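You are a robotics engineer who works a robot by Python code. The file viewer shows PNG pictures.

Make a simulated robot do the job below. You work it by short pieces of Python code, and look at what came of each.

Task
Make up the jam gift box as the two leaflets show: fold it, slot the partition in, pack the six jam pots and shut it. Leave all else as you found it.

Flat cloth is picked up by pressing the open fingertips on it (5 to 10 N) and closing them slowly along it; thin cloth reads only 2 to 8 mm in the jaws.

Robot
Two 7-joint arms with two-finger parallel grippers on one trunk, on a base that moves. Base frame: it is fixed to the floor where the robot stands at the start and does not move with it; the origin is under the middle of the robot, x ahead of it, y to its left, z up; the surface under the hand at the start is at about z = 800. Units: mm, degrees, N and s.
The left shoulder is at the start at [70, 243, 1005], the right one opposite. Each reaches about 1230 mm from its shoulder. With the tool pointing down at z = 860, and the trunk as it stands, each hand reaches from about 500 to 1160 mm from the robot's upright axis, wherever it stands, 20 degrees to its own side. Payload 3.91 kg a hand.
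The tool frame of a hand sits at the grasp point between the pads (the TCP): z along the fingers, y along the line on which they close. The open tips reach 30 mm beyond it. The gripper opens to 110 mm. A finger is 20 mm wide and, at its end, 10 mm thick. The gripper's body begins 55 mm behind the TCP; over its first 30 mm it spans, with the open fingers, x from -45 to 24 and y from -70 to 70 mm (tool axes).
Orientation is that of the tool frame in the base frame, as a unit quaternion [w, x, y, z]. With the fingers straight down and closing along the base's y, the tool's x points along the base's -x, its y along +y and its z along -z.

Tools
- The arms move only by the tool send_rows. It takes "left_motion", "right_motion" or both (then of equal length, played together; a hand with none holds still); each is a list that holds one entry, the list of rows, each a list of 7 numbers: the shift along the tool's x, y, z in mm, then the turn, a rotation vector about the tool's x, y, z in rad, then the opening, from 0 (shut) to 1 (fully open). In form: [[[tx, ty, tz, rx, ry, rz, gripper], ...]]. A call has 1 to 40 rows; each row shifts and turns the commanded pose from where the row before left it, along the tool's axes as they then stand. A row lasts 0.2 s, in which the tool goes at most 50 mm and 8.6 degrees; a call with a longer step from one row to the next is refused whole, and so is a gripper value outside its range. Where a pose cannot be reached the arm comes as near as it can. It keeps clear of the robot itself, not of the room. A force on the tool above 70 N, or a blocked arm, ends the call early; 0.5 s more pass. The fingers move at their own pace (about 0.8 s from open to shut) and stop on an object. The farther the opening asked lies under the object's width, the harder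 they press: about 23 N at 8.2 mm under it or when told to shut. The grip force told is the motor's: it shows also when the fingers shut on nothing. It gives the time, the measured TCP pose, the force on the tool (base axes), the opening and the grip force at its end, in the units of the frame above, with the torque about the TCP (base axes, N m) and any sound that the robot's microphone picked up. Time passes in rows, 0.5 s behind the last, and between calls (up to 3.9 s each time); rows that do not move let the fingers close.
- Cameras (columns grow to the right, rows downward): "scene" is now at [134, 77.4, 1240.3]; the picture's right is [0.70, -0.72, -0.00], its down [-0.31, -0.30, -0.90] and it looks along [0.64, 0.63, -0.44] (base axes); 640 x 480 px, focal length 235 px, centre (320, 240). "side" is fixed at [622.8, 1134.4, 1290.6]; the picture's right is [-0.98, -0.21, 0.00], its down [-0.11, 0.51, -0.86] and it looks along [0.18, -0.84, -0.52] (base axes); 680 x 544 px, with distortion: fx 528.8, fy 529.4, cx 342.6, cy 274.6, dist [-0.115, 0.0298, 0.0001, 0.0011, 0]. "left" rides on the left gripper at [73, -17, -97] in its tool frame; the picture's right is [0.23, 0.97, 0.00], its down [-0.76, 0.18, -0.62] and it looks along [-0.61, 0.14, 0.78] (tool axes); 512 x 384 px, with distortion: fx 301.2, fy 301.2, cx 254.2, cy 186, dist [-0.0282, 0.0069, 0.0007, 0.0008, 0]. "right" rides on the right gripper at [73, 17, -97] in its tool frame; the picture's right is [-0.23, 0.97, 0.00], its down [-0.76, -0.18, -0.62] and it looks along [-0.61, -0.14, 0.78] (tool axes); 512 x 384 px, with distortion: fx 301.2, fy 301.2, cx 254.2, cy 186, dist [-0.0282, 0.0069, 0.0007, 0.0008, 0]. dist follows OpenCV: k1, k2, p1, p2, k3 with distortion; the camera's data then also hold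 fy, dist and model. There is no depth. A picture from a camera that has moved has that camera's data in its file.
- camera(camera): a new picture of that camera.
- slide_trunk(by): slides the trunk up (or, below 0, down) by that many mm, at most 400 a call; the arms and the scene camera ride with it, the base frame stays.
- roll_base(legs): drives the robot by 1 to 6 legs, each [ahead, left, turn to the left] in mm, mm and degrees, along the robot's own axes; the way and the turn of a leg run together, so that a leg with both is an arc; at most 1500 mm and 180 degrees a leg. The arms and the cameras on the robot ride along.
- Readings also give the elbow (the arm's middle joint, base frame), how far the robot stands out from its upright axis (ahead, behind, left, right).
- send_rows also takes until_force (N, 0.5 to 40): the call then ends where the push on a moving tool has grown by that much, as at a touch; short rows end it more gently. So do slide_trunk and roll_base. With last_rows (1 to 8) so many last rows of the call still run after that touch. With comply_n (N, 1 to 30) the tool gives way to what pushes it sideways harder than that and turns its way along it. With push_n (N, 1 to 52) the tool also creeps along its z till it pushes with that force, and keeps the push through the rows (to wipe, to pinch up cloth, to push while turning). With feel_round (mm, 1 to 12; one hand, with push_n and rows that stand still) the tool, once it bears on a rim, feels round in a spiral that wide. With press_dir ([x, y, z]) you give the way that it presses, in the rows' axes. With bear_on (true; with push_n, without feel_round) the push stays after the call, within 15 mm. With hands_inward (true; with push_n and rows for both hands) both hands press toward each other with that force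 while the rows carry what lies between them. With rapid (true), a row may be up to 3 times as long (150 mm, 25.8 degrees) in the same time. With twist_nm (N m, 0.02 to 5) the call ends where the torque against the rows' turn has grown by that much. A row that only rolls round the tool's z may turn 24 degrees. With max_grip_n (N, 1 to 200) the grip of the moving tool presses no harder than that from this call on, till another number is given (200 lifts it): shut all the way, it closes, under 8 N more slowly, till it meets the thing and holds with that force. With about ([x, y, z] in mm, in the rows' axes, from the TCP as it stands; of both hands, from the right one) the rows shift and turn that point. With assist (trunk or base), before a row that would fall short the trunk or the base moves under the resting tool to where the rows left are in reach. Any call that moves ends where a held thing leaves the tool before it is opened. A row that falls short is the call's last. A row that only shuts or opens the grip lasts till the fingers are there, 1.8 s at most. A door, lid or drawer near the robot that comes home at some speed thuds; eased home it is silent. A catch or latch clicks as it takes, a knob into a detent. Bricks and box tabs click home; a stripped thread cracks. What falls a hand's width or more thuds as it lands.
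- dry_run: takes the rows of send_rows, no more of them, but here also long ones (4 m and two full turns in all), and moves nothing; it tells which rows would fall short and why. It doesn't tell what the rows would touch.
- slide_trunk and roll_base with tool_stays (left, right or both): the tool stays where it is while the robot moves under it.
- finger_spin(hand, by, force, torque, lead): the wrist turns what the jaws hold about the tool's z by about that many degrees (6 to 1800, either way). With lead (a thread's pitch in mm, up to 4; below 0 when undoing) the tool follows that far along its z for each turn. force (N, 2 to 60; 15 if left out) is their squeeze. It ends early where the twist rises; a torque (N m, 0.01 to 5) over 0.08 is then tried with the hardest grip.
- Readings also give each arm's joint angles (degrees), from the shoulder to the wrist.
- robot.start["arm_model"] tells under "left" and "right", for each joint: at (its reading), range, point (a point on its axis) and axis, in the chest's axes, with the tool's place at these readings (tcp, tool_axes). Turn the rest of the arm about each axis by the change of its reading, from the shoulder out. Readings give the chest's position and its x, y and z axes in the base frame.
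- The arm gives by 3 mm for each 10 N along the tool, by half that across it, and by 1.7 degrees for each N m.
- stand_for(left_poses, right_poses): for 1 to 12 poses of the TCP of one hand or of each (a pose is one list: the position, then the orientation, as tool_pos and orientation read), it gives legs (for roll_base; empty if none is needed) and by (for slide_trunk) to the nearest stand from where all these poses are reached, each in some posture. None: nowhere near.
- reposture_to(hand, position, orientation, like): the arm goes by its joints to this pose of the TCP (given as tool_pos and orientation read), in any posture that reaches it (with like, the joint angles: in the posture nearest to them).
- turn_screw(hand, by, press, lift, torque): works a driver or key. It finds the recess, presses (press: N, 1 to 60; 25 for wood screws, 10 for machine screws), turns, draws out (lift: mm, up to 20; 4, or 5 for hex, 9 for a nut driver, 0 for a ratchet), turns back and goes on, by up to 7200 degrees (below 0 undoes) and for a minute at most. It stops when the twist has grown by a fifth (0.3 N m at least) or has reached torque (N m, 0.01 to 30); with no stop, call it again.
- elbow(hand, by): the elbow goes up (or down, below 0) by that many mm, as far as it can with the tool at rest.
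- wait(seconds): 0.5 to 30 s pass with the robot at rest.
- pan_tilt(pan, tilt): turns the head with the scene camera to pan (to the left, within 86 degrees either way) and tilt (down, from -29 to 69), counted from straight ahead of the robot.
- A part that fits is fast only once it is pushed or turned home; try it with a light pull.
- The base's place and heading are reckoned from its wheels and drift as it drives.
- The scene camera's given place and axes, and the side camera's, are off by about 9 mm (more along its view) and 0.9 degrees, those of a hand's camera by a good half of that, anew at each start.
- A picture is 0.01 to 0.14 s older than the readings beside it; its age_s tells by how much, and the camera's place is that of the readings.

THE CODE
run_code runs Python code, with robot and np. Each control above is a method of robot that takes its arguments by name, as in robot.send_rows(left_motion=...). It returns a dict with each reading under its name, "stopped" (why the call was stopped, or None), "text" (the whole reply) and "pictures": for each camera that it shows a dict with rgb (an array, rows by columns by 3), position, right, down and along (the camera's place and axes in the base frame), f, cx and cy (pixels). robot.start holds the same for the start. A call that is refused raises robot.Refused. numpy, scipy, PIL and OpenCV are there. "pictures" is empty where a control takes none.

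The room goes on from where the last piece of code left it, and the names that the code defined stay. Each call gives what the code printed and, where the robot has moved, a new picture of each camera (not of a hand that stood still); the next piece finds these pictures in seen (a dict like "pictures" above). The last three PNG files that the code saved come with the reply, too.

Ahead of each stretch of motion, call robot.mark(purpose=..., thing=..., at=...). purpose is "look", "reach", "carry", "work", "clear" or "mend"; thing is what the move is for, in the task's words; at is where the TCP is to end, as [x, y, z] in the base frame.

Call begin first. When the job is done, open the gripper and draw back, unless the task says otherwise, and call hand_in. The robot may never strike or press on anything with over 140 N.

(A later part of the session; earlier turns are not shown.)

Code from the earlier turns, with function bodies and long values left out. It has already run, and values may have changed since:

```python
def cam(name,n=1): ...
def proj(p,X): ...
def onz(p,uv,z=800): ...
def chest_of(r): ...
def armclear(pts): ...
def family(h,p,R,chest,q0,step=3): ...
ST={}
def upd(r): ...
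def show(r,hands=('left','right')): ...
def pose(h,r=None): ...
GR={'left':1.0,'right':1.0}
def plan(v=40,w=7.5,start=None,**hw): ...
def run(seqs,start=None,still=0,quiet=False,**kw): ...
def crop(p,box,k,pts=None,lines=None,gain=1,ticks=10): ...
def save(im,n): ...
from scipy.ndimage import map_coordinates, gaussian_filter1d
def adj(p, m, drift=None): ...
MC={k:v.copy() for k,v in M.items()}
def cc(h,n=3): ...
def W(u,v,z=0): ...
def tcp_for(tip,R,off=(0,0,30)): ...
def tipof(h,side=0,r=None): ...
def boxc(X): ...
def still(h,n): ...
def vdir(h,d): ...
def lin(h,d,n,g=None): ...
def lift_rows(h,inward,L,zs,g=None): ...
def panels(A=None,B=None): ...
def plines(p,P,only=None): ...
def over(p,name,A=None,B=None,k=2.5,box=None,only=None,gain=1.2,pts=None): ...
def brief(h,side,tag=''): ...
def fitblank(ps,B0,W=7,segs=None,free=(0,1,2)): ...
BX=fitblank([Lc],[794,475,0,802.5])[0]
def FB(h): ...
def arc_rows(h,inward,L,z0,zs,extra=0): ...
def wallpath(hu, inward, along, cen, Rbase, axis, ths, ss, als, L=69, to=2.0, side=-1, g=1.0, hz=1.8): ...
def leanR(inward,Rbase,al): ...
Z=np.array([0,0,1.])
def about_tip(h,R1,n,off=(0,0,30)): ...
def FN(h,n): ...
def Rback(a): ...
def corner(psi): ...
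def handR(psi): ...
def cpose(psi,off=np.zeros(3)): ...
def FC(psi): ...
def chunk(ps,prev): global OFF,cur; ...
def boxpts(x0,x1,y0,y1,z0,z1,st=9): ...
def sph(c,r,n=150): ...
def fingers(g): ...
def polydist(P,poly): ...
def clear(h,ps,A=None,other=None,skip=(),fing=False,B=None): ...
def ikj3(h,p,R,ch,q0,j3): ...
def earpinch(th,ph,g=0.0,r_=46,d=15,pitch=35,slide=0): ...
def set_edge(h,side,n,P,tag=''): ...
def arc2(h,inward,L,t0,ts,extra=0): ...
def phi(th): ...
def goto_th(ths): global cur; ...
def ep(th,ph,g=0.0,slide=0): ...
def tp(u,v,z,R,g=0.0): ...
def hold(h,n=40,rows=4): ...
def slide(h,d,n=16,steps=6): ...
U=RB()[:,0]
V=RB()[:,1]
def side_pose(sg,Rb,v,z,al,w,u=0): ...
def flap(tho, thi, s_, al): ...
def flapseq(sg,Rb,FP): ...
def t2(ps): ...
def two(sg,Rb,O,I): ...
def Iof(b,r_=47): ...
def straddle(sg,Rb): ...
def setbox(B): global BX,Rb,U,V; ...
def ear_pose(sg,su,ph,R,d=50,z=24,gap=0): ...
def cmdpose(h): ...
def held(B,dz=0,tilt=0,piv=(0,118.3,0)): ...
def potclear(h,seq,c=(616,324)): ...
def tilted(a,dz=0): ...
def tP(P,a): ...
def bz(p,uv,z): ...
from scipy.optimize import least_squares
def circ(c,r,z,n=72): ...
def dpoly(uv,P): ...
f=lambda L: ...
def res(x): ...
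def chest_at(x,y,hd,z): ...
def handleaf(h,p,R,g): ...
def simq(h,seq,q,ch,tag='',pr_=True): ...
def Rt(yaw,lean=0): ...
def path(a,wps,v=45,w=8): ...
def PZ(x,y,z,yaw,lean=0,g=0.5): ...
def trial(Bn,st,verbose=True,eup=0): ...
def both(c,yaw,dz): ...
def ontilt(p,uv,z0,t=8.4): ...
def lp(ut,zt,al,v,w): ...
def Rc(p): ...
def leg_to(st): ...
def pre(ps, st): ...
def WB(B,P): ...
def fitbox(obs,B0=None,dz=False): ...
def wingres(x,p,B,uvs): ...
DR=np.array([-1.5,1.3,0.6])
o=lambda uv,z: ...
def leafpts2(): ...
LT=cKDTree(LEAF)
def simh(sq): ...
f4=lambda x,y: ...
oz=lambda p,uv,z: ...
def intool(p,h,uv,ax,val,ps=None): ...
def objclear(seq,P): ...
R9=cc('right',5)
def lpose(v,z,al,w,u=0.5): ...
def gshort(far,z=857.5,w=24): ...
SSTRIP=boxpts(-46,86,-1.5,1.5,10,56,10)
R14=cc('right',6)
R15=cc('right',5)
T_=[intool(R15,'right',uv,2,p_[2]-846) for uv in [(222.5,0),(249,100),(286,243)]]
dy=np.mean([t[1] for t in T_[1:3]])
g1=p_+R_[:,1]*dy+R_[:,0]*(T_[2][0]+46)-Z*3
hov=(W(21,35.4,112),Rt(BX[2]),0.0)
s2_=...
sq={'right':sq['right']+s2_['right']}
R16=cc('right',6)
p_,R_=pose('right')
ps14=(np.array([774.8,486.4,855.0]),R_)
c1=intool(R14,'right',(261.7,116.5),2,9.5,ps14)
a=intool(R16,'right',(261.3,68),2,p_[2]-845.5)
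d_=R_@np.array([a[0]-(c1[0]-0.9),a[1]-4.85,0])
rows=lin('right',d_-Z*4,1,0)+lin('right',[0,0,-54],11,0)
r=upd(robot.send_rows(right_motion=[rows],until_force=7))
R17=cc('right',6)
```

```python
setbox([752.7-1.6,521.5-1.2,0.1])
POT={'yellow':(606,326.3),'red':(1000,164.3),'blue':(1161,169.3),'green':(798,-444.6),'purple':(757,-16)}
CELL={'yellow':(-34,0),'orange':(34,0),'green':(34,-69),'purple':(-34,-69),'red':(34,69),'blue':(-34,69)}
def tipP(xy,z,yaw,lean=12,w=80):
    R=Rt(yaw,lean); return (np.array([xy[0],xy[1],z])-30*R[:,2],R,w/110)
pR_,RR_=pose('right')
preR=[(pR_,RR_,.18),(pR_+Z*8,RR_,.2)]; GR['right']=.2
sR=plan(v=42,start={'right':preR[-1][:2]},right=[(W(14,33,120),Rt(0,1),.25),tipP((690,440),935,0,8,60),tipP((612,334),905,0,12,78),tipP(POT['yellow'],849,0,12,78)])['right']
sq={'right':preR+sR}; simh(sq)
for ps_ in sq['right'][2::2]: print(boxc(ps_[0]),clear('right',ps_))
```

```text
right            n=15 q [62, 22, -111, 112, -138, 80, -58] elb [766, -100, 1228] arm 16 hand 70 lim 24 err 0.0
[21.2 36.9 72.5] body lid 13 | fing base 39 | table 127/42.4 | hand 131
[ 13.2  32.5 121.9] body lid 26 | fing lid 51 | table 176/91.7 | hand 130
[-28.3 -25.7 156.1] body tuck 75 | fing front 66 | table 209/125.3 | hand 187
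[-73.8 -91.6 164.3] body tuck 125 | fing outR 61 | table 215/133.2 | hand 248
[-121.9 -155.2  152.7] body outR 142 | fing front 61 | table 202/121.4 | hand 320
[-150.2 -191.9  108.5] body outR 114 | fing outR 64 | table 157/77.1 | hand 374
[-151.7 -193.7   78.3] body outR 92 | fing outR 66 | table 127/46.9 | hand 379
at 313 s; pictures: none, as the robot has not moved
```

```python
def cellP(n,z,w=52,lean=12): 
    u,v=CELL[n]; X=W(u,v,z); return tipP(X[:2],X[2],BX[2],lean,w)
POT['orange']=(1073,-197)
def trips(n):
    c=cellP(n,150); P=POT[n]
    T={'yellow':([tipP((612,334),905,0)],[tipP((612,334),915,0),tipP((680,450),950,0)],0),
       'orange':([tipP((775,270),1060,-15),tipP((900,30),1130,-60),tipP((1060,-185),1110,-99),tipP(P,960,-99)],[tipP(P,980,-99),tipP((1062,-190),1135,-99),tipP((900,30),1165,-60),tipP((775,290),1090,-12)],-99),
       'green':([tipP((745,260),1060,-3),tipP((750,-20),1115,-9),tipP((770,-380),1090,-9),tipP(P,930,-9)],[tipP(P,960,-9),tipP((775,-380),1120,-9),tipP((760,-20),1150,-9),tipP((750,260),1085,-3)],-9),
       'purple':([tipP((760,260),1030,-25),tipP((775,60),1040,-85),tipP(P,930,-99)],[tipP(P,930,-99),tipP((775,80),1020,-85),tipP((750,280),1000,-25)],-99),
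       'red':([tipP((770,300),1000,0),tipP((940,200),960,-30),tipP(P,910,-45)],[tipP(P,915,-45),tipP((930,210),975,-30),tipP((760,310),1000,0)],-45),
       'blue':([tipP((780,300),1000,0),tipP((1050,230),970,-30),tipP(P,910,-45)],[tipP(P,915,-45),tipP((1040,230),985,-30),tipP((770,310),1000,0)],-45)}[n]
    return T[0]+[tipP(P,848,T[2])],T[1]+[c,cellP(n,50)]
F=family('right',*pose('right'),chest_of(ST),ST['right_joint angles'])
for ez in (1300,1360):
    f_=min(F,key=lambda f:abs(f[2][3][2]-ez)); q=f_[0]; print('elbow',f_[2][3],np.round(q))
    cur=(*pose('right'),.2); last=(W(14,33,120),Rt(0,1),.25)
    for n in ['yellow','orange','green','purple','red','blue']:
        a,b=trips(n)
        s=path(cur,[last]+a,v=70,w=12); q,_=simq('right',s,q,chest_of(ST),n)
        s=path(s[-1],b,v=70,w=12); q,_=simq('right',s,q,chest_of(ST),n+'>box'); cur=s[-1]; last=cellP(n,150)
```

```text
elbow [ 752.3  125.8 1296.1] [  72.   -2. -116.   66.  -98.   61.  -88.]
 right yellow     n=9 q [78, 12, -130, 112, -131, 66, -44] elb [807, -4, 1347] arm 51 hand 70 lim 17 err 0.0
 right yellow>box n=9 q [78, -1, -123, 83, -113, 61, -64] elb [772, 118, 1346] arm 62 hand 72 lim 18 err 0.0
 right orange     n=21 q [80, 49, -125, 69, -89, 56, -39] elb [756, -340, 1395] arm 29 hand 30 lim 21 err 0.0
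 right orange>box n=22 q [78, 0, -122, 77, -110, 59, -72] elb [777, 109, 1348] arm 39 hand 32 lim 21 err 0.0
 right green      n=22 q [95, 90, -147, 101, -119, 32, -123] elb [476, -589, 1452] arm 131 hand 57 lim 0 err 0.0
 right green>box  n=22 q [76, 9, -119, 86, -117, 62, -71] elb [796, 31, 1331] arm 117 hand 62 lim 2 err 0.0
 right purple     n=16 q [73, 53, -119, 112, -119, 68, 7] elb [727, -373, 1358] arm 54 hand 26 lim 21 err 0.0
 right purple>box n=16 q [76, 8, -120, 92, -120, 64, -63] elb [792, 43, 1329] arm 56 hand 28 lim 22 err 0.0
 right red        n=13 q [77, 31, -118, 80, -108, 60, -57] elb [807, -175, 1358] arm 45 hand 38 lim 27 err 0.0
 right red>box    n=15 q [74, -5, -117, 67, -110, 63, -78] elb [745, 154, 1313] arm 52 hand 38 lim 18 err 0.0
 right blue       n=16 q [74, 21, -114, 48, -95, 59, -82] elb [805, -79, 1323] arm 41 hand 97 lim 18 err 0.0
 right blue>box   n=16 q [74, -6, -119, 74, -112, 64, -70] elb [742, 162, 1317] arm 54 hand 89 lim 17 err 0.0
elbow [ 751.9  168.2 1357.6] [  79.   -7. -130.   66.  -83.   51.  -88.]
 right yellow     n=9 q [91, -1, -145, 112, -127, 50, -30] elb [791, 117, 1455] arm 93 hand 70 lim 2 err 0.0
 right yellow>box n=9 q [89, -11, -141, 83, -99, 45, -58] elb [746, 204, 1446] arm 103 hand 72 lim 3 err 0.0
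 right orange     n=21 q [88, 44, -143, 69, -78, 48, -40] elb [781, -300, 1436] arm 36 hand 30 lim 1 err 0.0
 right orange>box n=22 q [85, -5, -133, 77, -101, 50, -69] elb [769, 153, 1404] arm 45 hand 32 lim 1 err 0.0
 right green      n=22 q [94, 90, -146, 101, -119, 32, -123] elb [476, -589, 1452] arm 131 hand 57 lim 1 err 0.0
 right green>box  n=22 q [75, 9, -118, 86, -117, 63, -71] elb [795, 29, 1328] arm 115 hand 62 lim 3 err 0.0
 right purple     n=16 q [72, 54, -118, 112, -119, 68, 7] elb [725, -375, 1355] arm 54 hand 26 lim 21 err 0.0
 right purple>box n=16 q [75, 8, -120, 92, -120, 65, -63] elb [792, 41, 1325] arm 56 hand 28 lim 22 err 0.0
 right red        n=13 q [77, 31, -117, 80, -109, 61, -57] elb [806, -176, 1355] arm 45 hand 38 lim 28 err 0.0
 right red>box    n=15 q [73, -5, -116, 67, -110, 63, -78] elb [745, 153, 1310] arm 52 hand 38 lim 18 err 0.0
 right blue       n=16 q [74, 21, -113, 48, -96, 59, -82] elb [805, -80, 1321] arm 40 hand 97 lim 19 err 0.0
 right blue>box   n=16 q [74, -6, -118, 74, -113, 64, -70] elb [742, 161, 1314] arm 53 hand 89 lim 17 err 0.0
at 313 s; pictures: none, as the robot has not moved
```

```python
pR_,RR_=pose('right')
robot.mark(purpose='clear',thing='partition',at=[float(x) for x in W(14,33,120)])
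r=run({'right':[(pR_,RR_,.18),(pR_+Z*8,RR_,.2),(pR_+Z*30-U*2,RR_,.22),(pR_+Z*52-U*5,RR_,.3)]},quiet=True)
robot.mark(purpose='reach',thing='yellow jam pot',at=[float(x) for x in tipP(POT['yellow'],849,0)[0]])
r=upd(robot.elbow(hand='right',by=85)); show(r,('right',))
sq=plan(v=42,right=[tipP((700,460),930,0,8,60),tipP((612,334),905,0,12,78),tipP(POT['yellow'],849,0,12,78)]); simh(sq)
print([clear('right',x) for x in sq['right'][:5:2]])
q,o_=simq('right',sq['right'],ST['right_joint angles'],chest_of(ST),pr_=False)
if min(armclear(p) for p in o_)>35:
    r=run(sq)
    R18=cc('right',5); save(crop(R18,(90,0,420,290),4,gain=1.1,ticks=10,lines=[proj(R18,circ(POT['yellow'],26,856))]),'r.png')
```

```text
t 315.8 stopped: None
  right p [767.1, 558.1, 907.3] z [0.0, -0.004, -1.0] y [-0.002, 1.0, -0.004] F [0.3, -0.1, 0.0] M [-0.01, 0.0, -0.02] open 33.1 g 0.0
     q [75.7, 0.8, -113.4, 73.6, -98.8, 63.6, -83.9] elb [765.6, 102.7, 1331.9] leafclear 170
 right            n=12 q [77, 14, -128, 112, -131, 67, -46] elb [805, -16, 1336] arm 47 hand 70 lim 19 err 0.0
['body lid 26 | fing inL 52 | table 168/82.8 | hand 130', 'body lid 56 | fing front 65 | table 192/108.4 | hand 165', 'body tuck 107 | fing topR 57 | table 211/128.6 | hand 221']
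t 318.6 stopped: None
  left p [739.9, 768.6, 1034.0] z [-0.0, -0.135, -0.991] y [1.0, -0.001, 0.0] F [0.8, -0.4, 0.1] M [0.02, 0.01, 0.01] open 32.7 g 0.0
     q [88.3, 57.4, -115.2, 92.9, 95.6, -60.9, -75.8] elb [295.6, 892.2, 1456.6] leafclear 582
  right p [596.9, 326.0, 877.2] z [0.211, -0.001, -0.978] y [0.006, 1.0, 0.001] F [0.2, 0.4, -0.7] M [-0.02, 0.0, -0.03] open 78.2 g 0.1
     q [76.2, 13.9, -127.5, 112.6, -132.3, 68.4, -44.9] elb [797.8, -22.5, 1333.8] leafclear 48
  >> right joints allow a turn about the tool's z of: [260.0, -140.0]
   miss right [-2.9 -0.3 -1.1] 0.39
at 319 s; pictures: scene, right, side, r.png
```

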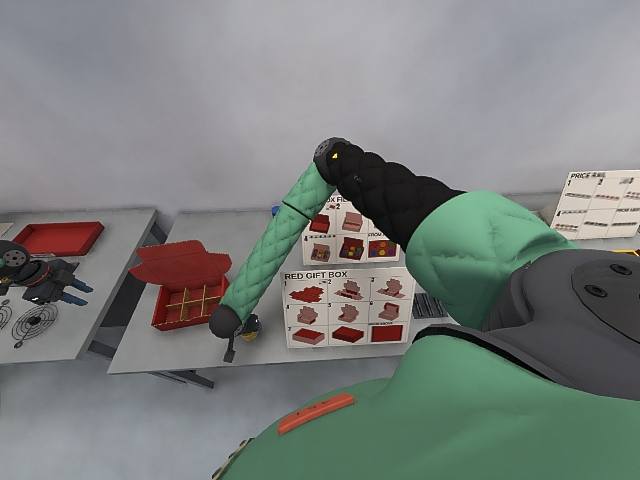

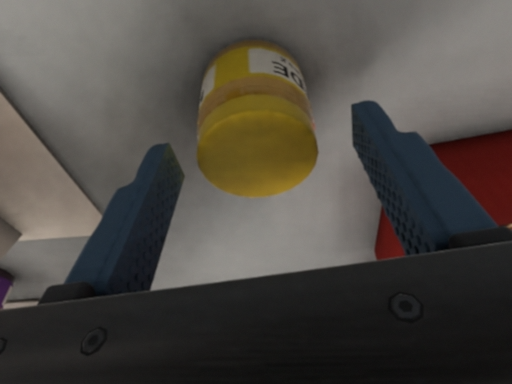

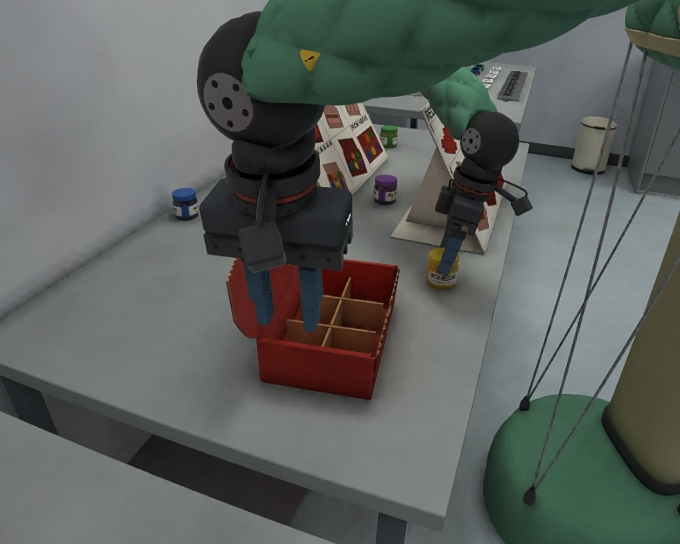

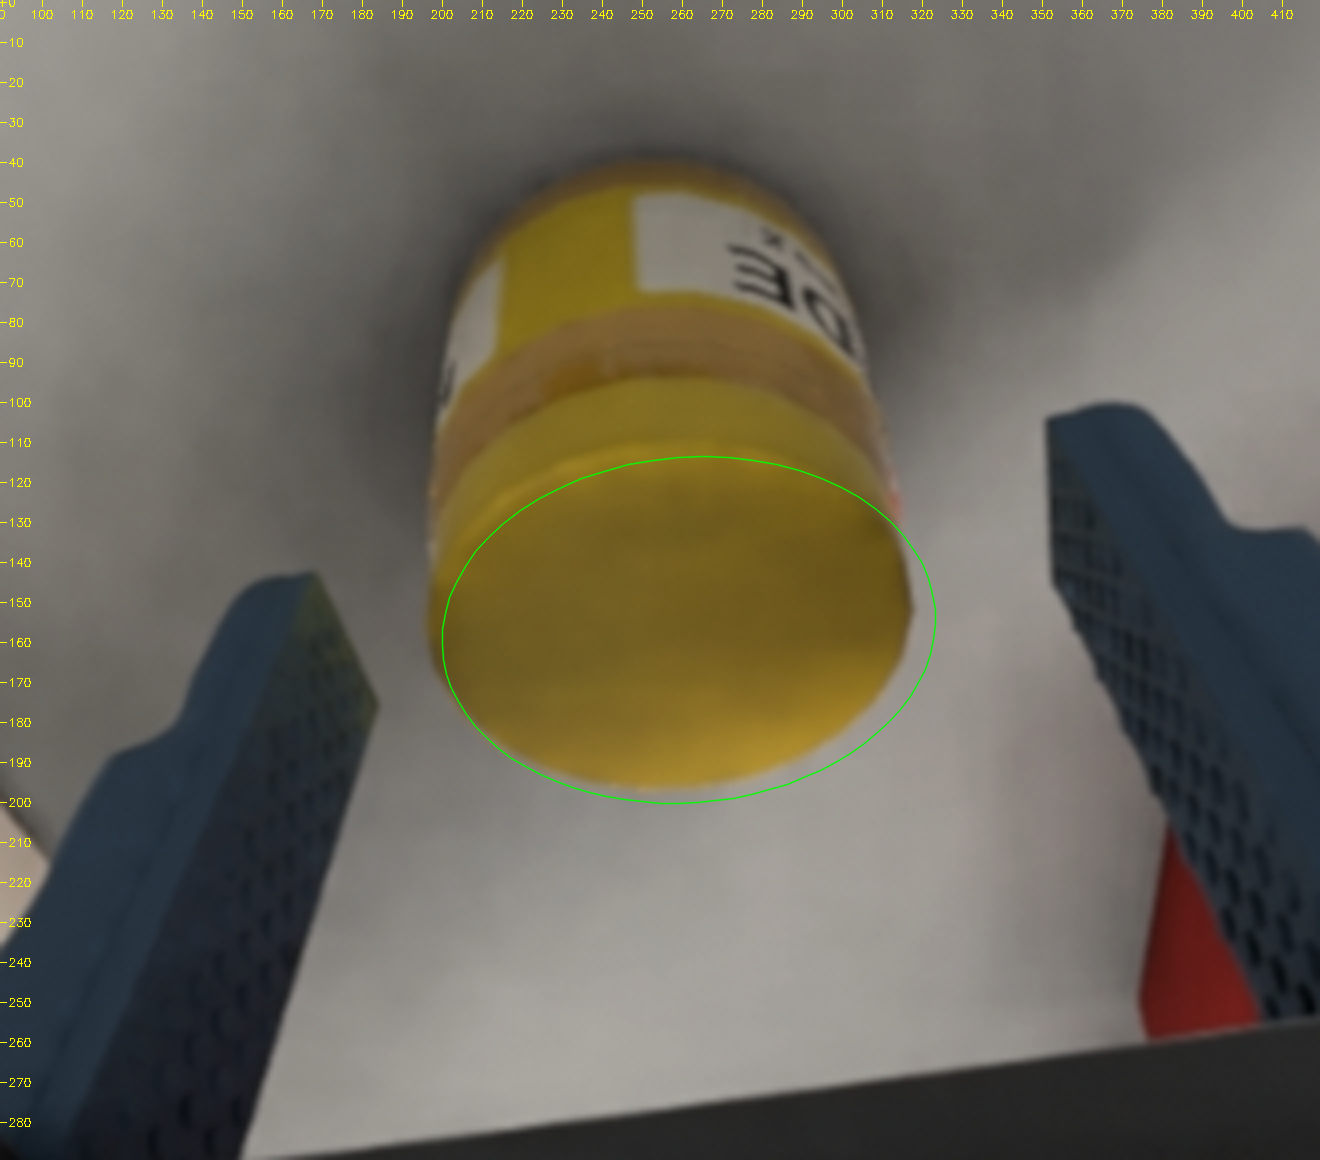

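```python
def rimpts(p,c,z=856,r=26,span=95,rng_=7):
    im=p['rgb'].astype(float); S_=(im.max(2)-im.min(2))/(im.max(2)+12)
    a0=np.arctan2(c[1]-p['position'][1],c[0]-p['position'][0]); out=[]
    for a in a0+np.radians(np.linspace(-span,span,31)):
        rr=np.linspace(r-rng_,r+rng_,113); X=np.c_[c[0]+rr*np.cos(a),c[1]+rr*np.sin(a),np.full(len(rr),z)]; uv=proj(p,X)
        if uv.min()<1 or uv[:,0].max()>im.shape[1]-2 or uv[:,1].max()>im.shape[0]-2: continue
        C=np.stack([map_coordinates(im[...,k],[uv[:,1],uv[:,0]],order=1) for k in range(3)],1)
        ch=C.max(1)-C.min(1); g=gaussian_filter1d(ch,3,order=1); i=np.argmin(g[6:-6])+6
        if ch[:12].mean()-ch[-12:].mean()>20: out.append(uv[i])
    return np.array(out)
def fitlid(obs,c,z=856,r=26,free=''):
    for it in range(2):
        E=[(p,rimpts(p,c,z,r,80)) for p in obs]
        def un(x): return x[:2],(x[2] if 'z' in free else z),(x[-1] if 'r' in free else r)
        def f_(x):
            c_,z_,r_=un(x); return np.concatenate([np.hypot(*(onz(p,e,z_)[:,:2]-c_).T)-r_ for p,e in E])
        s=least_squares(f_,[c[0],c[1]]+([z] if 'z' in free else [])+([r] if 'r' in free else []),loss='soft_l1',f_scale=.3); c,z,r=un(s.x)
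    print('lid',np.round(c,1),'z',round(z,1),'r',round(r,2),'n',len(s.fun),'rms',round(float(np.sqrt(np.mean(s.fun**2))),2)); return np.array(c),z,r
c,z,r_=fitlid([R18,R9],POT['yellow'],free='zr'); fitlid([R18],c,856,26,'r')
p_,R_=pose('right'); print('tip',p_+30*R_[:,2])
save(crop(R18,(170,20,350,210),6,gain=1.2,ticks=10,lines=[proj(R18,circ(c,r_,z)),proj(R18,circ(c,r_,z-11)),proj(R18,circ(c,27,z-55))]),'r.png')
save(crop(cc('side',4),(415,225,475,300),12,gain=1.4,ticks=5),'s.png')
```

```text
lid [603.6 324.3] z 856.8 r 24.21 n 62 rms 0.68
lid [603.7 324.8] z 856 r 24.9 n 31 rms 0.11
tip [603.2 326.  847.9]
at 319 s; pictures: r.png, s.png
```

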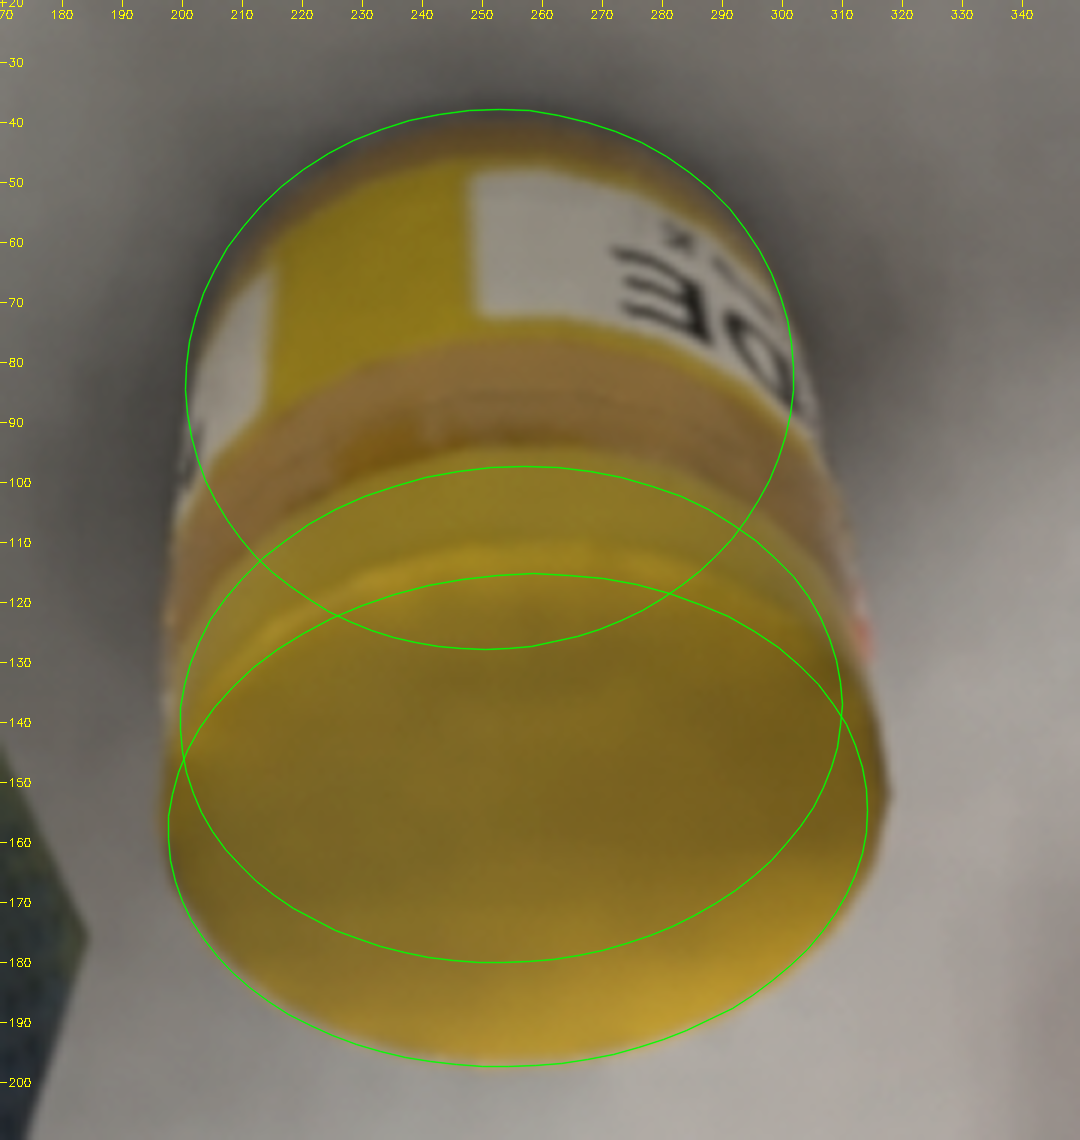

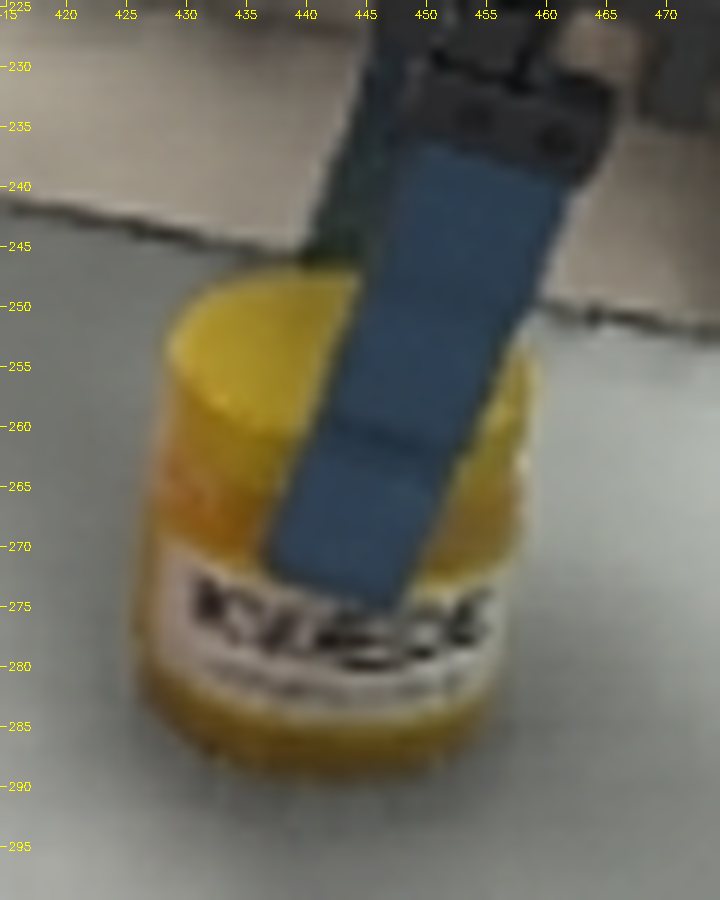

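```python
POTP=np.vstack([circ((0,0),27.5,z,16) for z in(-48,-30,-10)])
def potpts(ps_): return POTP+ps_[0]+30*ps_[1][:,2]
def grab(n,c,via,ztip=848.0,hov=108):
    p_,R_=pose('right'); g1=np.array([c[0],c[1],ztip])-30*R_[:,2]
    pre_=[(g1,R_,.52),(g1,R_,.3),(g1,R_,0),(g1,R_,0)]; g0=GR['right']; GR['right']=0.0
    wps=[(g1+Z*25,R_,0.0)]+[(a,b,0.0) for a,b,_ in via+[cellP(n,150),cellP(n,hov)]]
    s=plan(v=44,start={'right':(g1,R_)},right=wps)['right']; GR['right']=g0
    sq={'right':pre_+s}; simh(sq); P=panels()
    print(' pot-leaf',round(min(LT.query(potpts(x))[0].min() for x in s)),'pot-box',round(min(polydist(potpts(x),P[k]).min() for x in s[-12:] for k in ('front','outR','wingR','lid','tuck','inL','inR'))),[clear('right',x) for x in s[-5::2]])
    return sq
c,_,_=fitlid([R18],c,856,25)
sq=grab('yellow',c,[tipP((620,345),915,0),tipP((680,450),948,0)])
robot.mark(purpose='carry',thing='yellow jam pot',at=[float(x) for x in cellP('yellow',51)[0]])
r=run(sq)
def partlines(z=46):
    return [np.array([W(0.7,-99,z),W(0.7,99,z)])]+[np.array([W(-64,v,z),W(65.5,v,z)]) for v in(-36.5,36.5)]
def look(n=None,name='r.png'):
    p=cc('right',4); p_,R_=pose('right'); t=p_+30*R_[:,2]
    L=plines(p,panels(),None)+[proj(p,np.linspace(a,b,8)) for a,b in partlines()]
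    if n: L+=[proj(p,circ(t[:2],25,t[2]+8))]
    save(crop(p,(0,0,512,300),2.4,gain=1.3,ticks=20,lines=L),name); print('tip',boxc(t)); return p
R19=look('yellow')
```

```text
lid [603.6 324.8] z 856 r 25 n 31 rms 0.1
 right            n=15 q [80, 2, -119, 88, -113, 66, -65] elb [784, 99, 1369] arm 45 hand 69 lim 19 err 0.0
 pot-leaf 110 pot-box 13 ['body tuck 125 | fing front 75 | table 227/146.6 | hand 206', 'body tuck 97 | fing front 71 | table 217/136.3 | hand 159', 'body lid 95 | fing front 46 | table 186/105.9 | hand 166']
t 322.4 stopped: None
  left p [739.8, 769.0, 1033.7] z [-0.0, -0.138, -0.99] y [1.0, -0.001, 0.0] F [0.2, 0.5, -0.2] M [0.05, 0.0, 0.03] open 32.7 g 0.0
     q [88.6, 57.5, -115.2, 93.2, 95.6, -61.2, -75.6] elb [293.1, 891.6, 1453.7] leafclear 583
  right p [710.8, 520.2, 937.6] z [0.207, 0.002, -0.978] y [-0.002, 1.0, 0.002] F [-0.5, 0.0, -2.4] M [0.01, 0.03, -0.01] open 51.6 g 22.8
     q [80.9, 2.3, -118.5, 89.8, -113.2, 66.0, -63.8] elb [783.0, 90.4, 1376.4] leafclear 178
  >> right joints allow a turn about the tool's z of: [270.0, -110.0]
   miss right [-0.1 -0.   0.3] 0.12
tip [-34.1   0.  108.2]
at 322 s; pictures: scene, right, side, r.png
```

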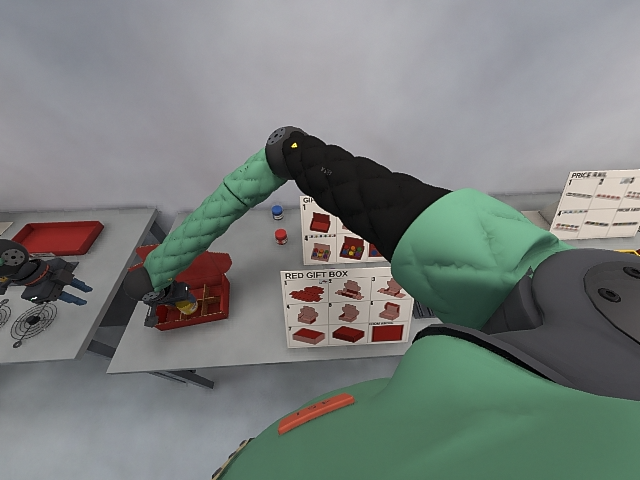

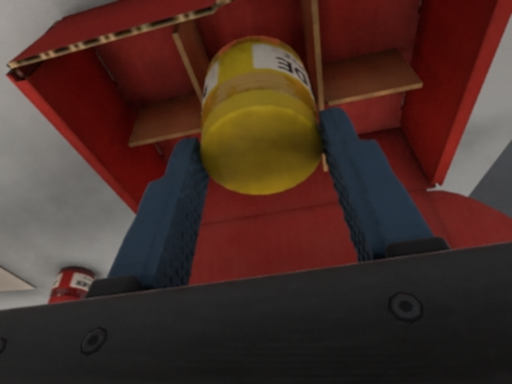

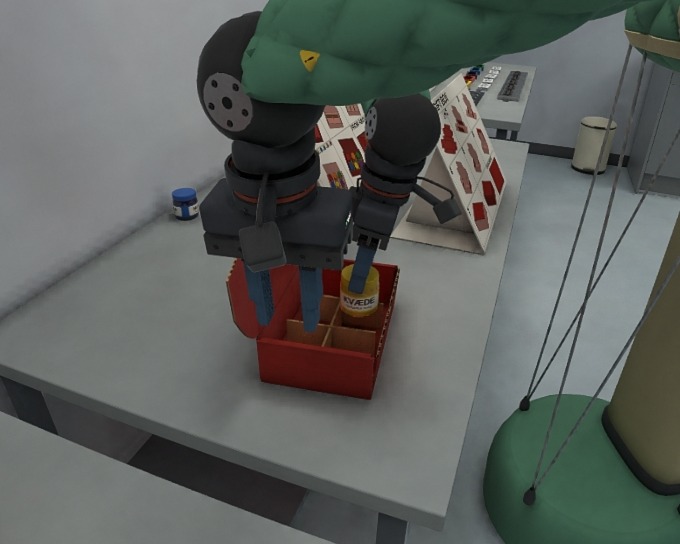

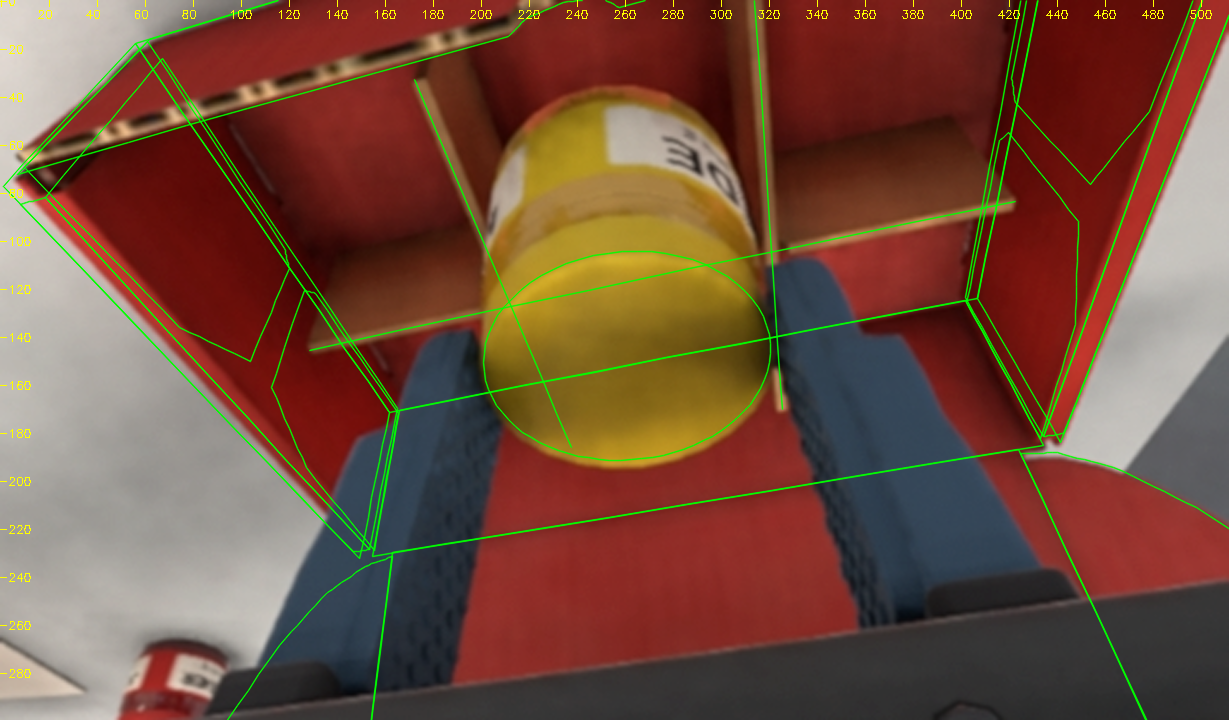

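```python
def setdown(n,du=0,dv=0):
    p_,R_=pose('right'); t=cellP(n,57)[0]+U*du+V*dv; d=t-p_
    sq={'right':[(p_+d*np.array([min(1,2.5*e),min(1,2.5*e),e]),R_,0.0) for e in (.12,.36,.64,.88,1)]}
    r=run(sq,quiet=True); print(r['stopped'],r['right_ft_force'])
    r=upd(robot.send_rows(right_motion=[lin('right',[0,0,-11],5,0)],until_force=2.5)); p_,R_=pose('right')
    print('down: tip',boxc(p_+30*R_[:,2]),'F',r['right_ft_force'],(r['stopped'] or '')[:30],r.get('heard'))
    return r
r=setdown('yellow')
R20=look('yellow')
print('orange by side',onz(adj(cam('side'),MC['side'],DR),(277.8,145.5),856),'green',onz(adj(cam('side'),MC['side'],DR),(388.5,127.5),856))
```

```text
None [0.5, 0.0, -2.3]
down: tip [-32.6   0.2  49.8] F [-0.9, -1.0, -1.1] stopped in row 4 (right hand): None
tip [-32.6   0.2  49.8]
orange by side [[1072.4 -185.6  856. ]] green [[ 807.5 -439.2  856. ]]
at 325 s; pictures: scene, right, side, r.png
```

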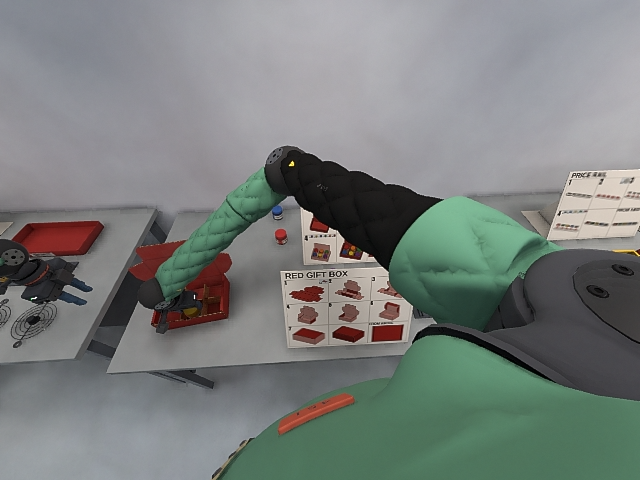

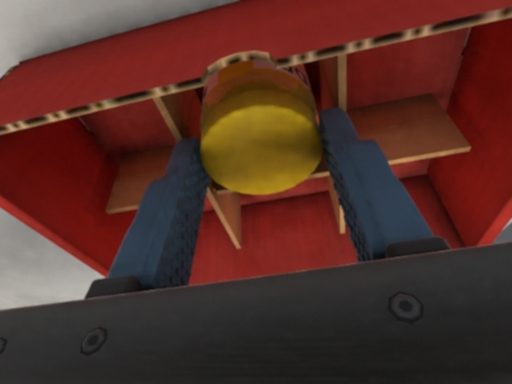

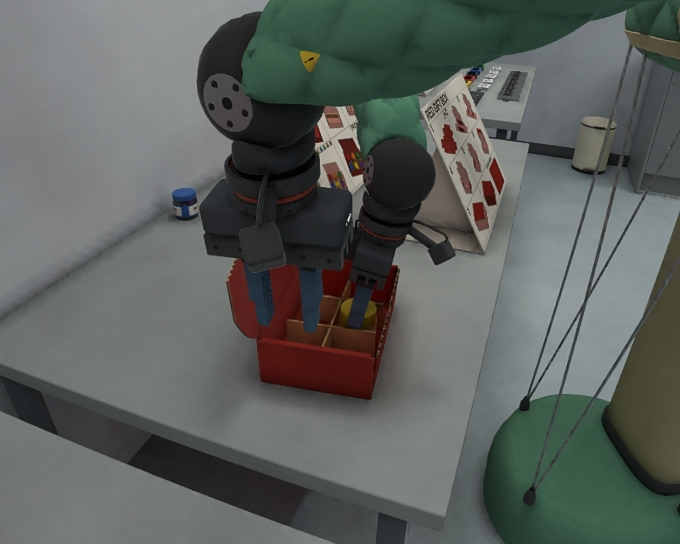

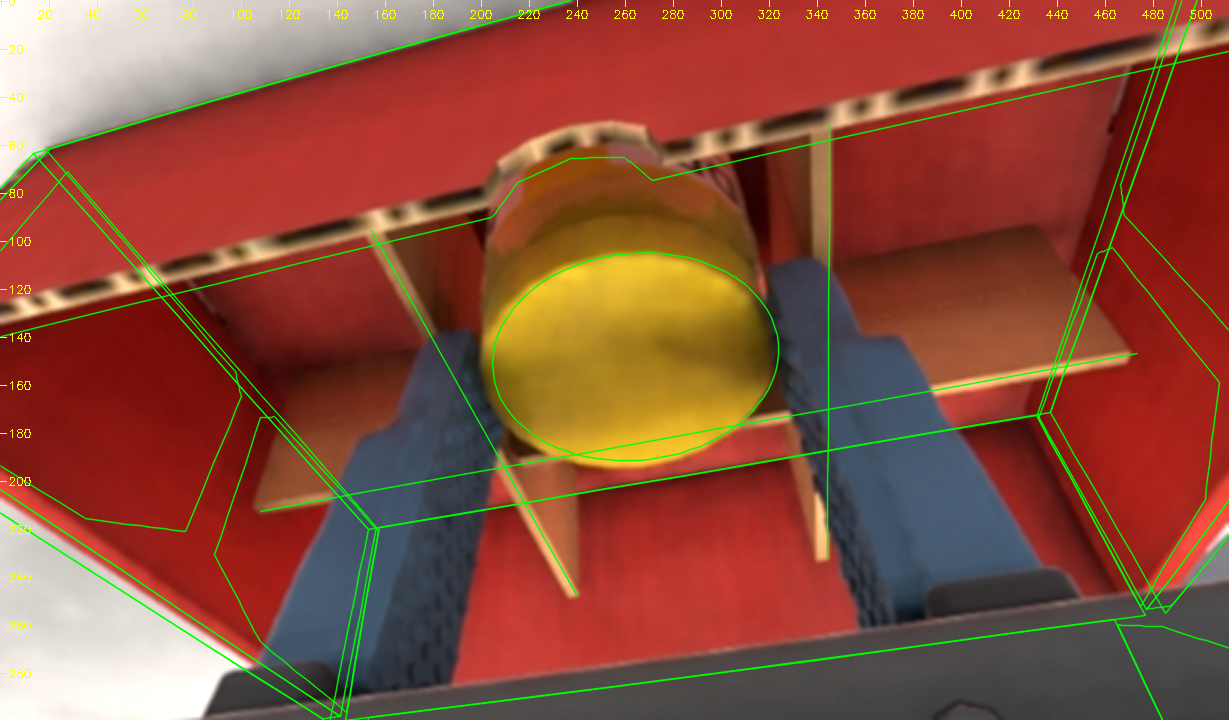

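```python
POT['orange']=(1064,-191)
def leave(n,wps,w0=59,dv=0):
    p_,R_=pose('right'); pre_=[(p_+V*dv,R_,w0/110),(p_+V*dv+Z*1,R_,w0/110),(p_+V*dv+Z*12,R_,w0/110)]; g0=GR['right']; GR['right']=w0/110
    s=plan(v=46,w=8.2,start={'right':pre_[-1][:2]},right=[(p_+V*dv+Z*60-U*3,R_,w0/110)]+wps)['right']; GR['right']=g0
    sq={'right':pre_+s}; simh(sq); print([clear('right',x) for x in s[:8:2]]); return sq
sq=leave('yellow',[tipP((735,400),990,-5),tipP((790,250),1075,-22),tipP((910,30),1135,-62),tipP((1062,-170),1115,-97),tipP((1068,-188),950,-99)])
q,o_=simq('right',sq['right'],ST['right_joint angles'],chest_of(ST),pr_=False)
print([round(armclear(p)) for p in o_]); print([round(handleaf('right',*x)) for x in sq['right']])
simq('right',path(sq['right'][-1],[tipP(POT['orange'],848,-99)]),q,chest_of(ST),'down');
```

```text
right            n=30 q [87, 56, -121, 79, -93, 66, -36] elb [734, -385, 1440] arm 91 hand 36 lim 23 err 0.0
['body front 79 | fing front 30 | table 151/70.9 | hand 167', 'body tuck 96 | fing front 61 | table 205/125.1 | hand 168', 'body tuck 87 | fing lid 92 | table 250/169.3 | hand 231', 'body tuck 82 | fing wingR 72 | table 293/212.5 | hand 299']
[139, 140, 146, 153, 167, 185, 188, 185, 182, 185, 189, 193, 198, 208, 225, 246, 270, 258, 246, 236, 228, 225, 225, 227, 219, 180, 142, 116, 99, 91]
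[273, 273, 273, 272, 272, 266, 233, 195, 158, 128, 107, 92, 88, 101, 124, 149, 118, 91, 76, 66, 68, 65, 59, 64, 64, 52, 48, 39, 37, 36]
 right down       n=3 q [78, 51, -122, 71, -93, 58, -37] elb [748, -350, 1386] arm 21 hand 20 lim 25 err 0.0
at 325 s; pictures: none, as the robot has not moved
```

```python
robot.mark(purpose='reach',thing='orange jam pot',at=[float(x) for x in tipP(POT['orange'],848,-99)[0]])
r=run(sq)
R21=cc('right',5); save(crop(R21,(0,0,512,300),2.4,gain=1.2,ticks=20,lines=[proj(R21,circ(POT['orange'],25,856)),proj(R21,np.linspace([998,67,1066],[935,-346,1066],30)[18:]),proj(R21,np.linspace([1038,61,801],[975,-352,801],30)[14:])]),'r.png')
S21=cc('side',4); save(crop(S21,(215,10,415,210),5,gain=1.3,ticks=10),'s.png')
```

```text
t 332.2 stopped: None
  left p [741.5, 767.8, 1035.5] z [-0.002, -0.137, -0.991] y [1.0, -0.002, -0.001] F [0.7, 0.6, 0.7] M [0.01, -0.03, 0.01] open 32.7 g 0.0
     q [89.2, 57.7, -115.7, 93.1, 96.3, -61.1, -76.2] elb [294.3, 888.3, 1452.8] leafclear 583
  right p [1072.7, -180.5, 981.4] z [-0.031, -0.205, -0.978] y [0.988, -0.153, 0.0] F [0.0, 0.5, 0.0] M [0.0, 0.04, -0.01] open 79.5 g 0.0
     q [88.0, 56.1, -121.6, 80.1, -93.6, 66.0, -35.8] elb [725.0, -392.0, 1442.9] leafclear 96
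  >> right joints allow a turn about the tool's z of: [210.0, -130.0]
   miss right [3.7 1.3 2.1] 0.2
at 332 s; pictures: scene, right, side, r.png, s.png
```

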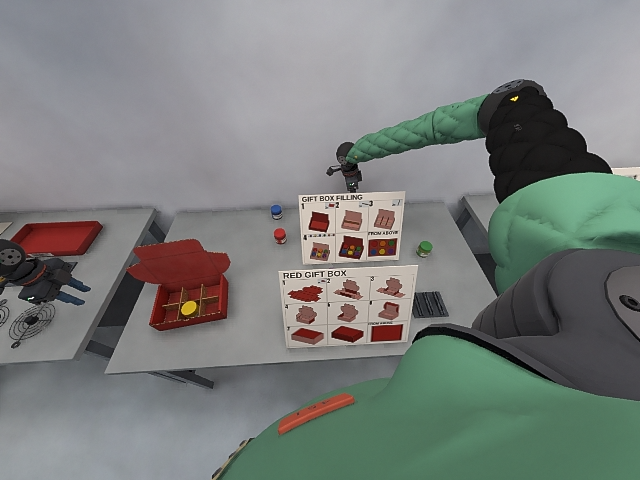

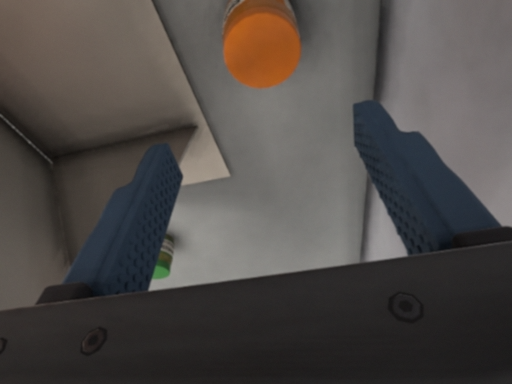

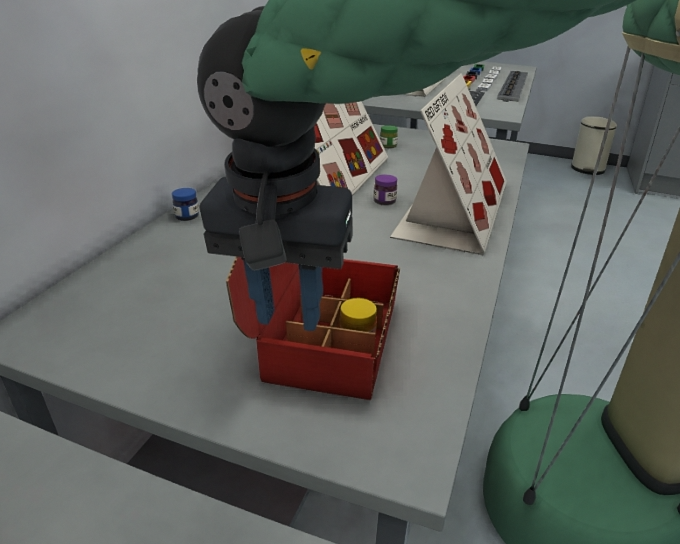

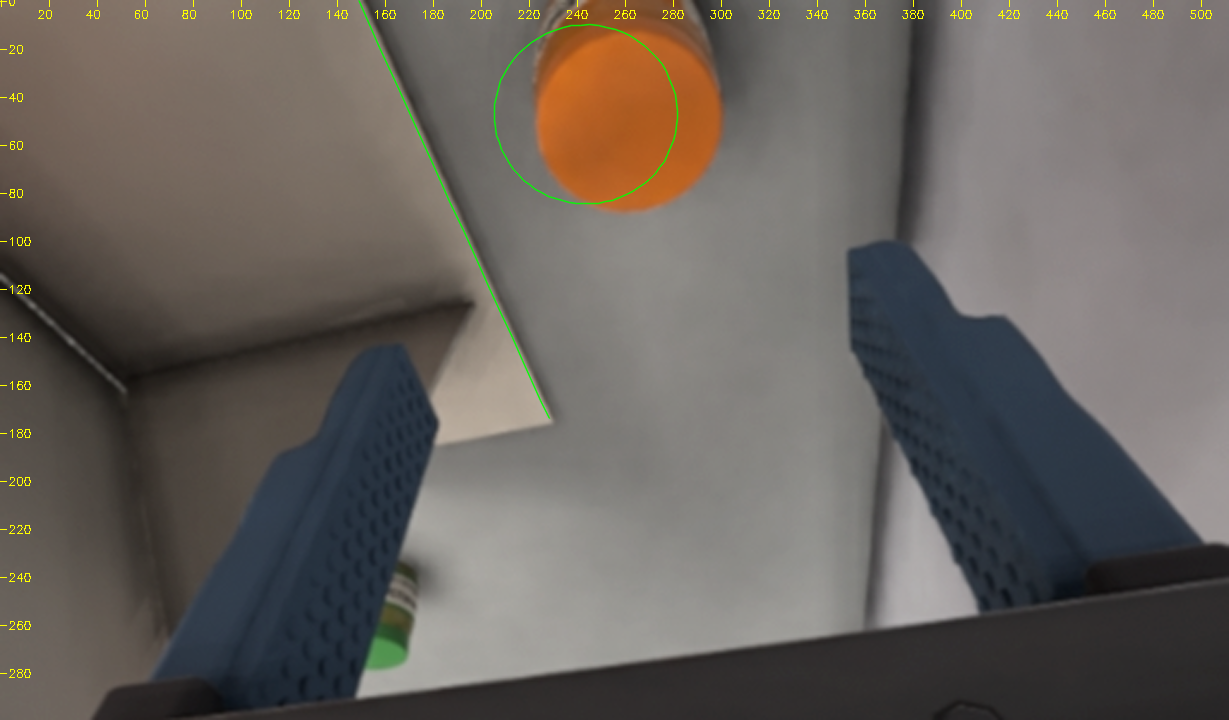

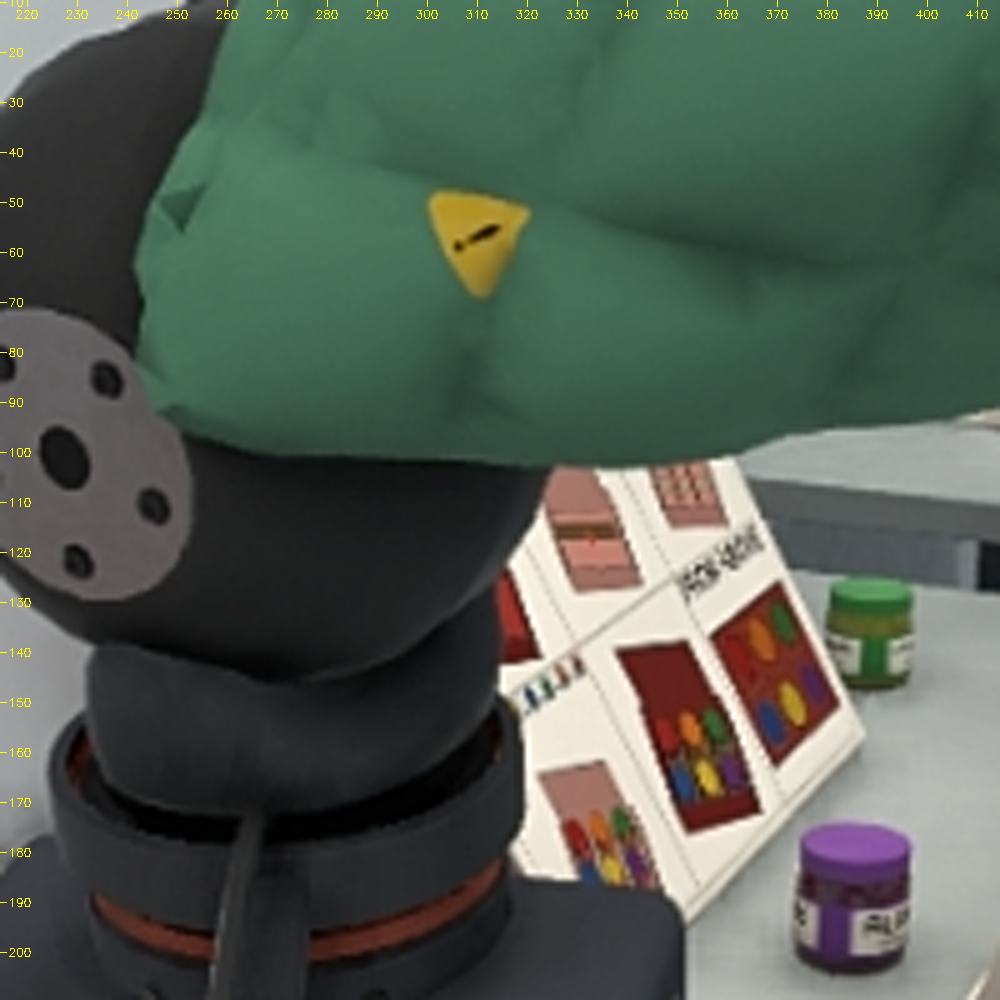

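```python
c,_,_=fitlid([R21],oz(R21,(261.5,50),856)[:2],856,25); POT['orange']=tuple(c)
sq=plan(v=36,right=[tipP(c,890,-99,12,76),tipP(c,848.5,-99,12,76)]); simh(sq)
r=run(sq)
R22=cc('right',4); c,_,_=fitlid([R22],c,856,25); p_,R_=pose('right'); print('tip',p_+30*R_[:,2])
save(crop(R22,(90,0,420,290),3,gain=1.2,ticks=20,lines=[proj(R22,circ(c,25,856))]),'r.png')
sq=grab('orange',c,[tipP((c[0],c[1]+3),990,-99),tipP((1068,-178),1135,-97),tipP((915,30),1170,-60),tipP((780,270),1110,-18),tipP((765,440),1020,-3)])
```

```text
lid [1074.1 -198.3] z 856 r 25 n 31 rms 0.18
 right            n=3 q [79, 51, -122, 70, -92, 59, -38] elb [752, -355, 1382] arm 28 hand 32 lim 25 err 0.0
t 333.3 stopped: None
  left p [741.9, 767.8, 1035.4] z [-0.002, -0.137, -0.991] y [1.0, -0.002, -0.001] F [-0.8, -0.9, -0.5] M [-0.01, -0.03, -0.02] open 32.7 g 0.1
     q [89.4, 57.8, -115.7, 93.3, 96.2, -61.2, -76.1] elb [296.9, 894.3, 1455.5] leafclear 582
  right p [1073.6, -191.9, 875.2] z [-0.034, -0.208, -0.978] y [0.988, -0.153, -0.002] F [-0.6, -0.4, 0.3] M [0.02, -0.01, 0.01] open 75.4 g 0.0
     q [79.8, 51.5, -122.3, 71.5, -92.5, 58.5, -37.8] elb [743.4, -361.2, 1392.0] leafclear 28
  >> right joints allow a turn about the tool's z of: [210.0, -130.0]
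   miss right [-1.4  0.3 -2.6] 0.26
lid [1074.5 -196.7] z 856 r 25 n 31 rms 0.09
tip [1072.6 -198.1  845.9]
 right            n=35 q [81, 2, -118, 82, -109, 64, -72] elb [792, 88, 1371] arm 28 hand 32 lim 23 err 0.0
 pot-leaf 47 pot-box 13 ['body tuck 50 | fing lid 52 | table 274/193.7 | hand 185', 'body tuck 29 | fing lid 35 | table 218/138.0 | hand 158', 'body lid 27 | fing lid 33 | table 186/105.9 | hand 161']
at 333 s; pictures: scene, right, side, r.png
```

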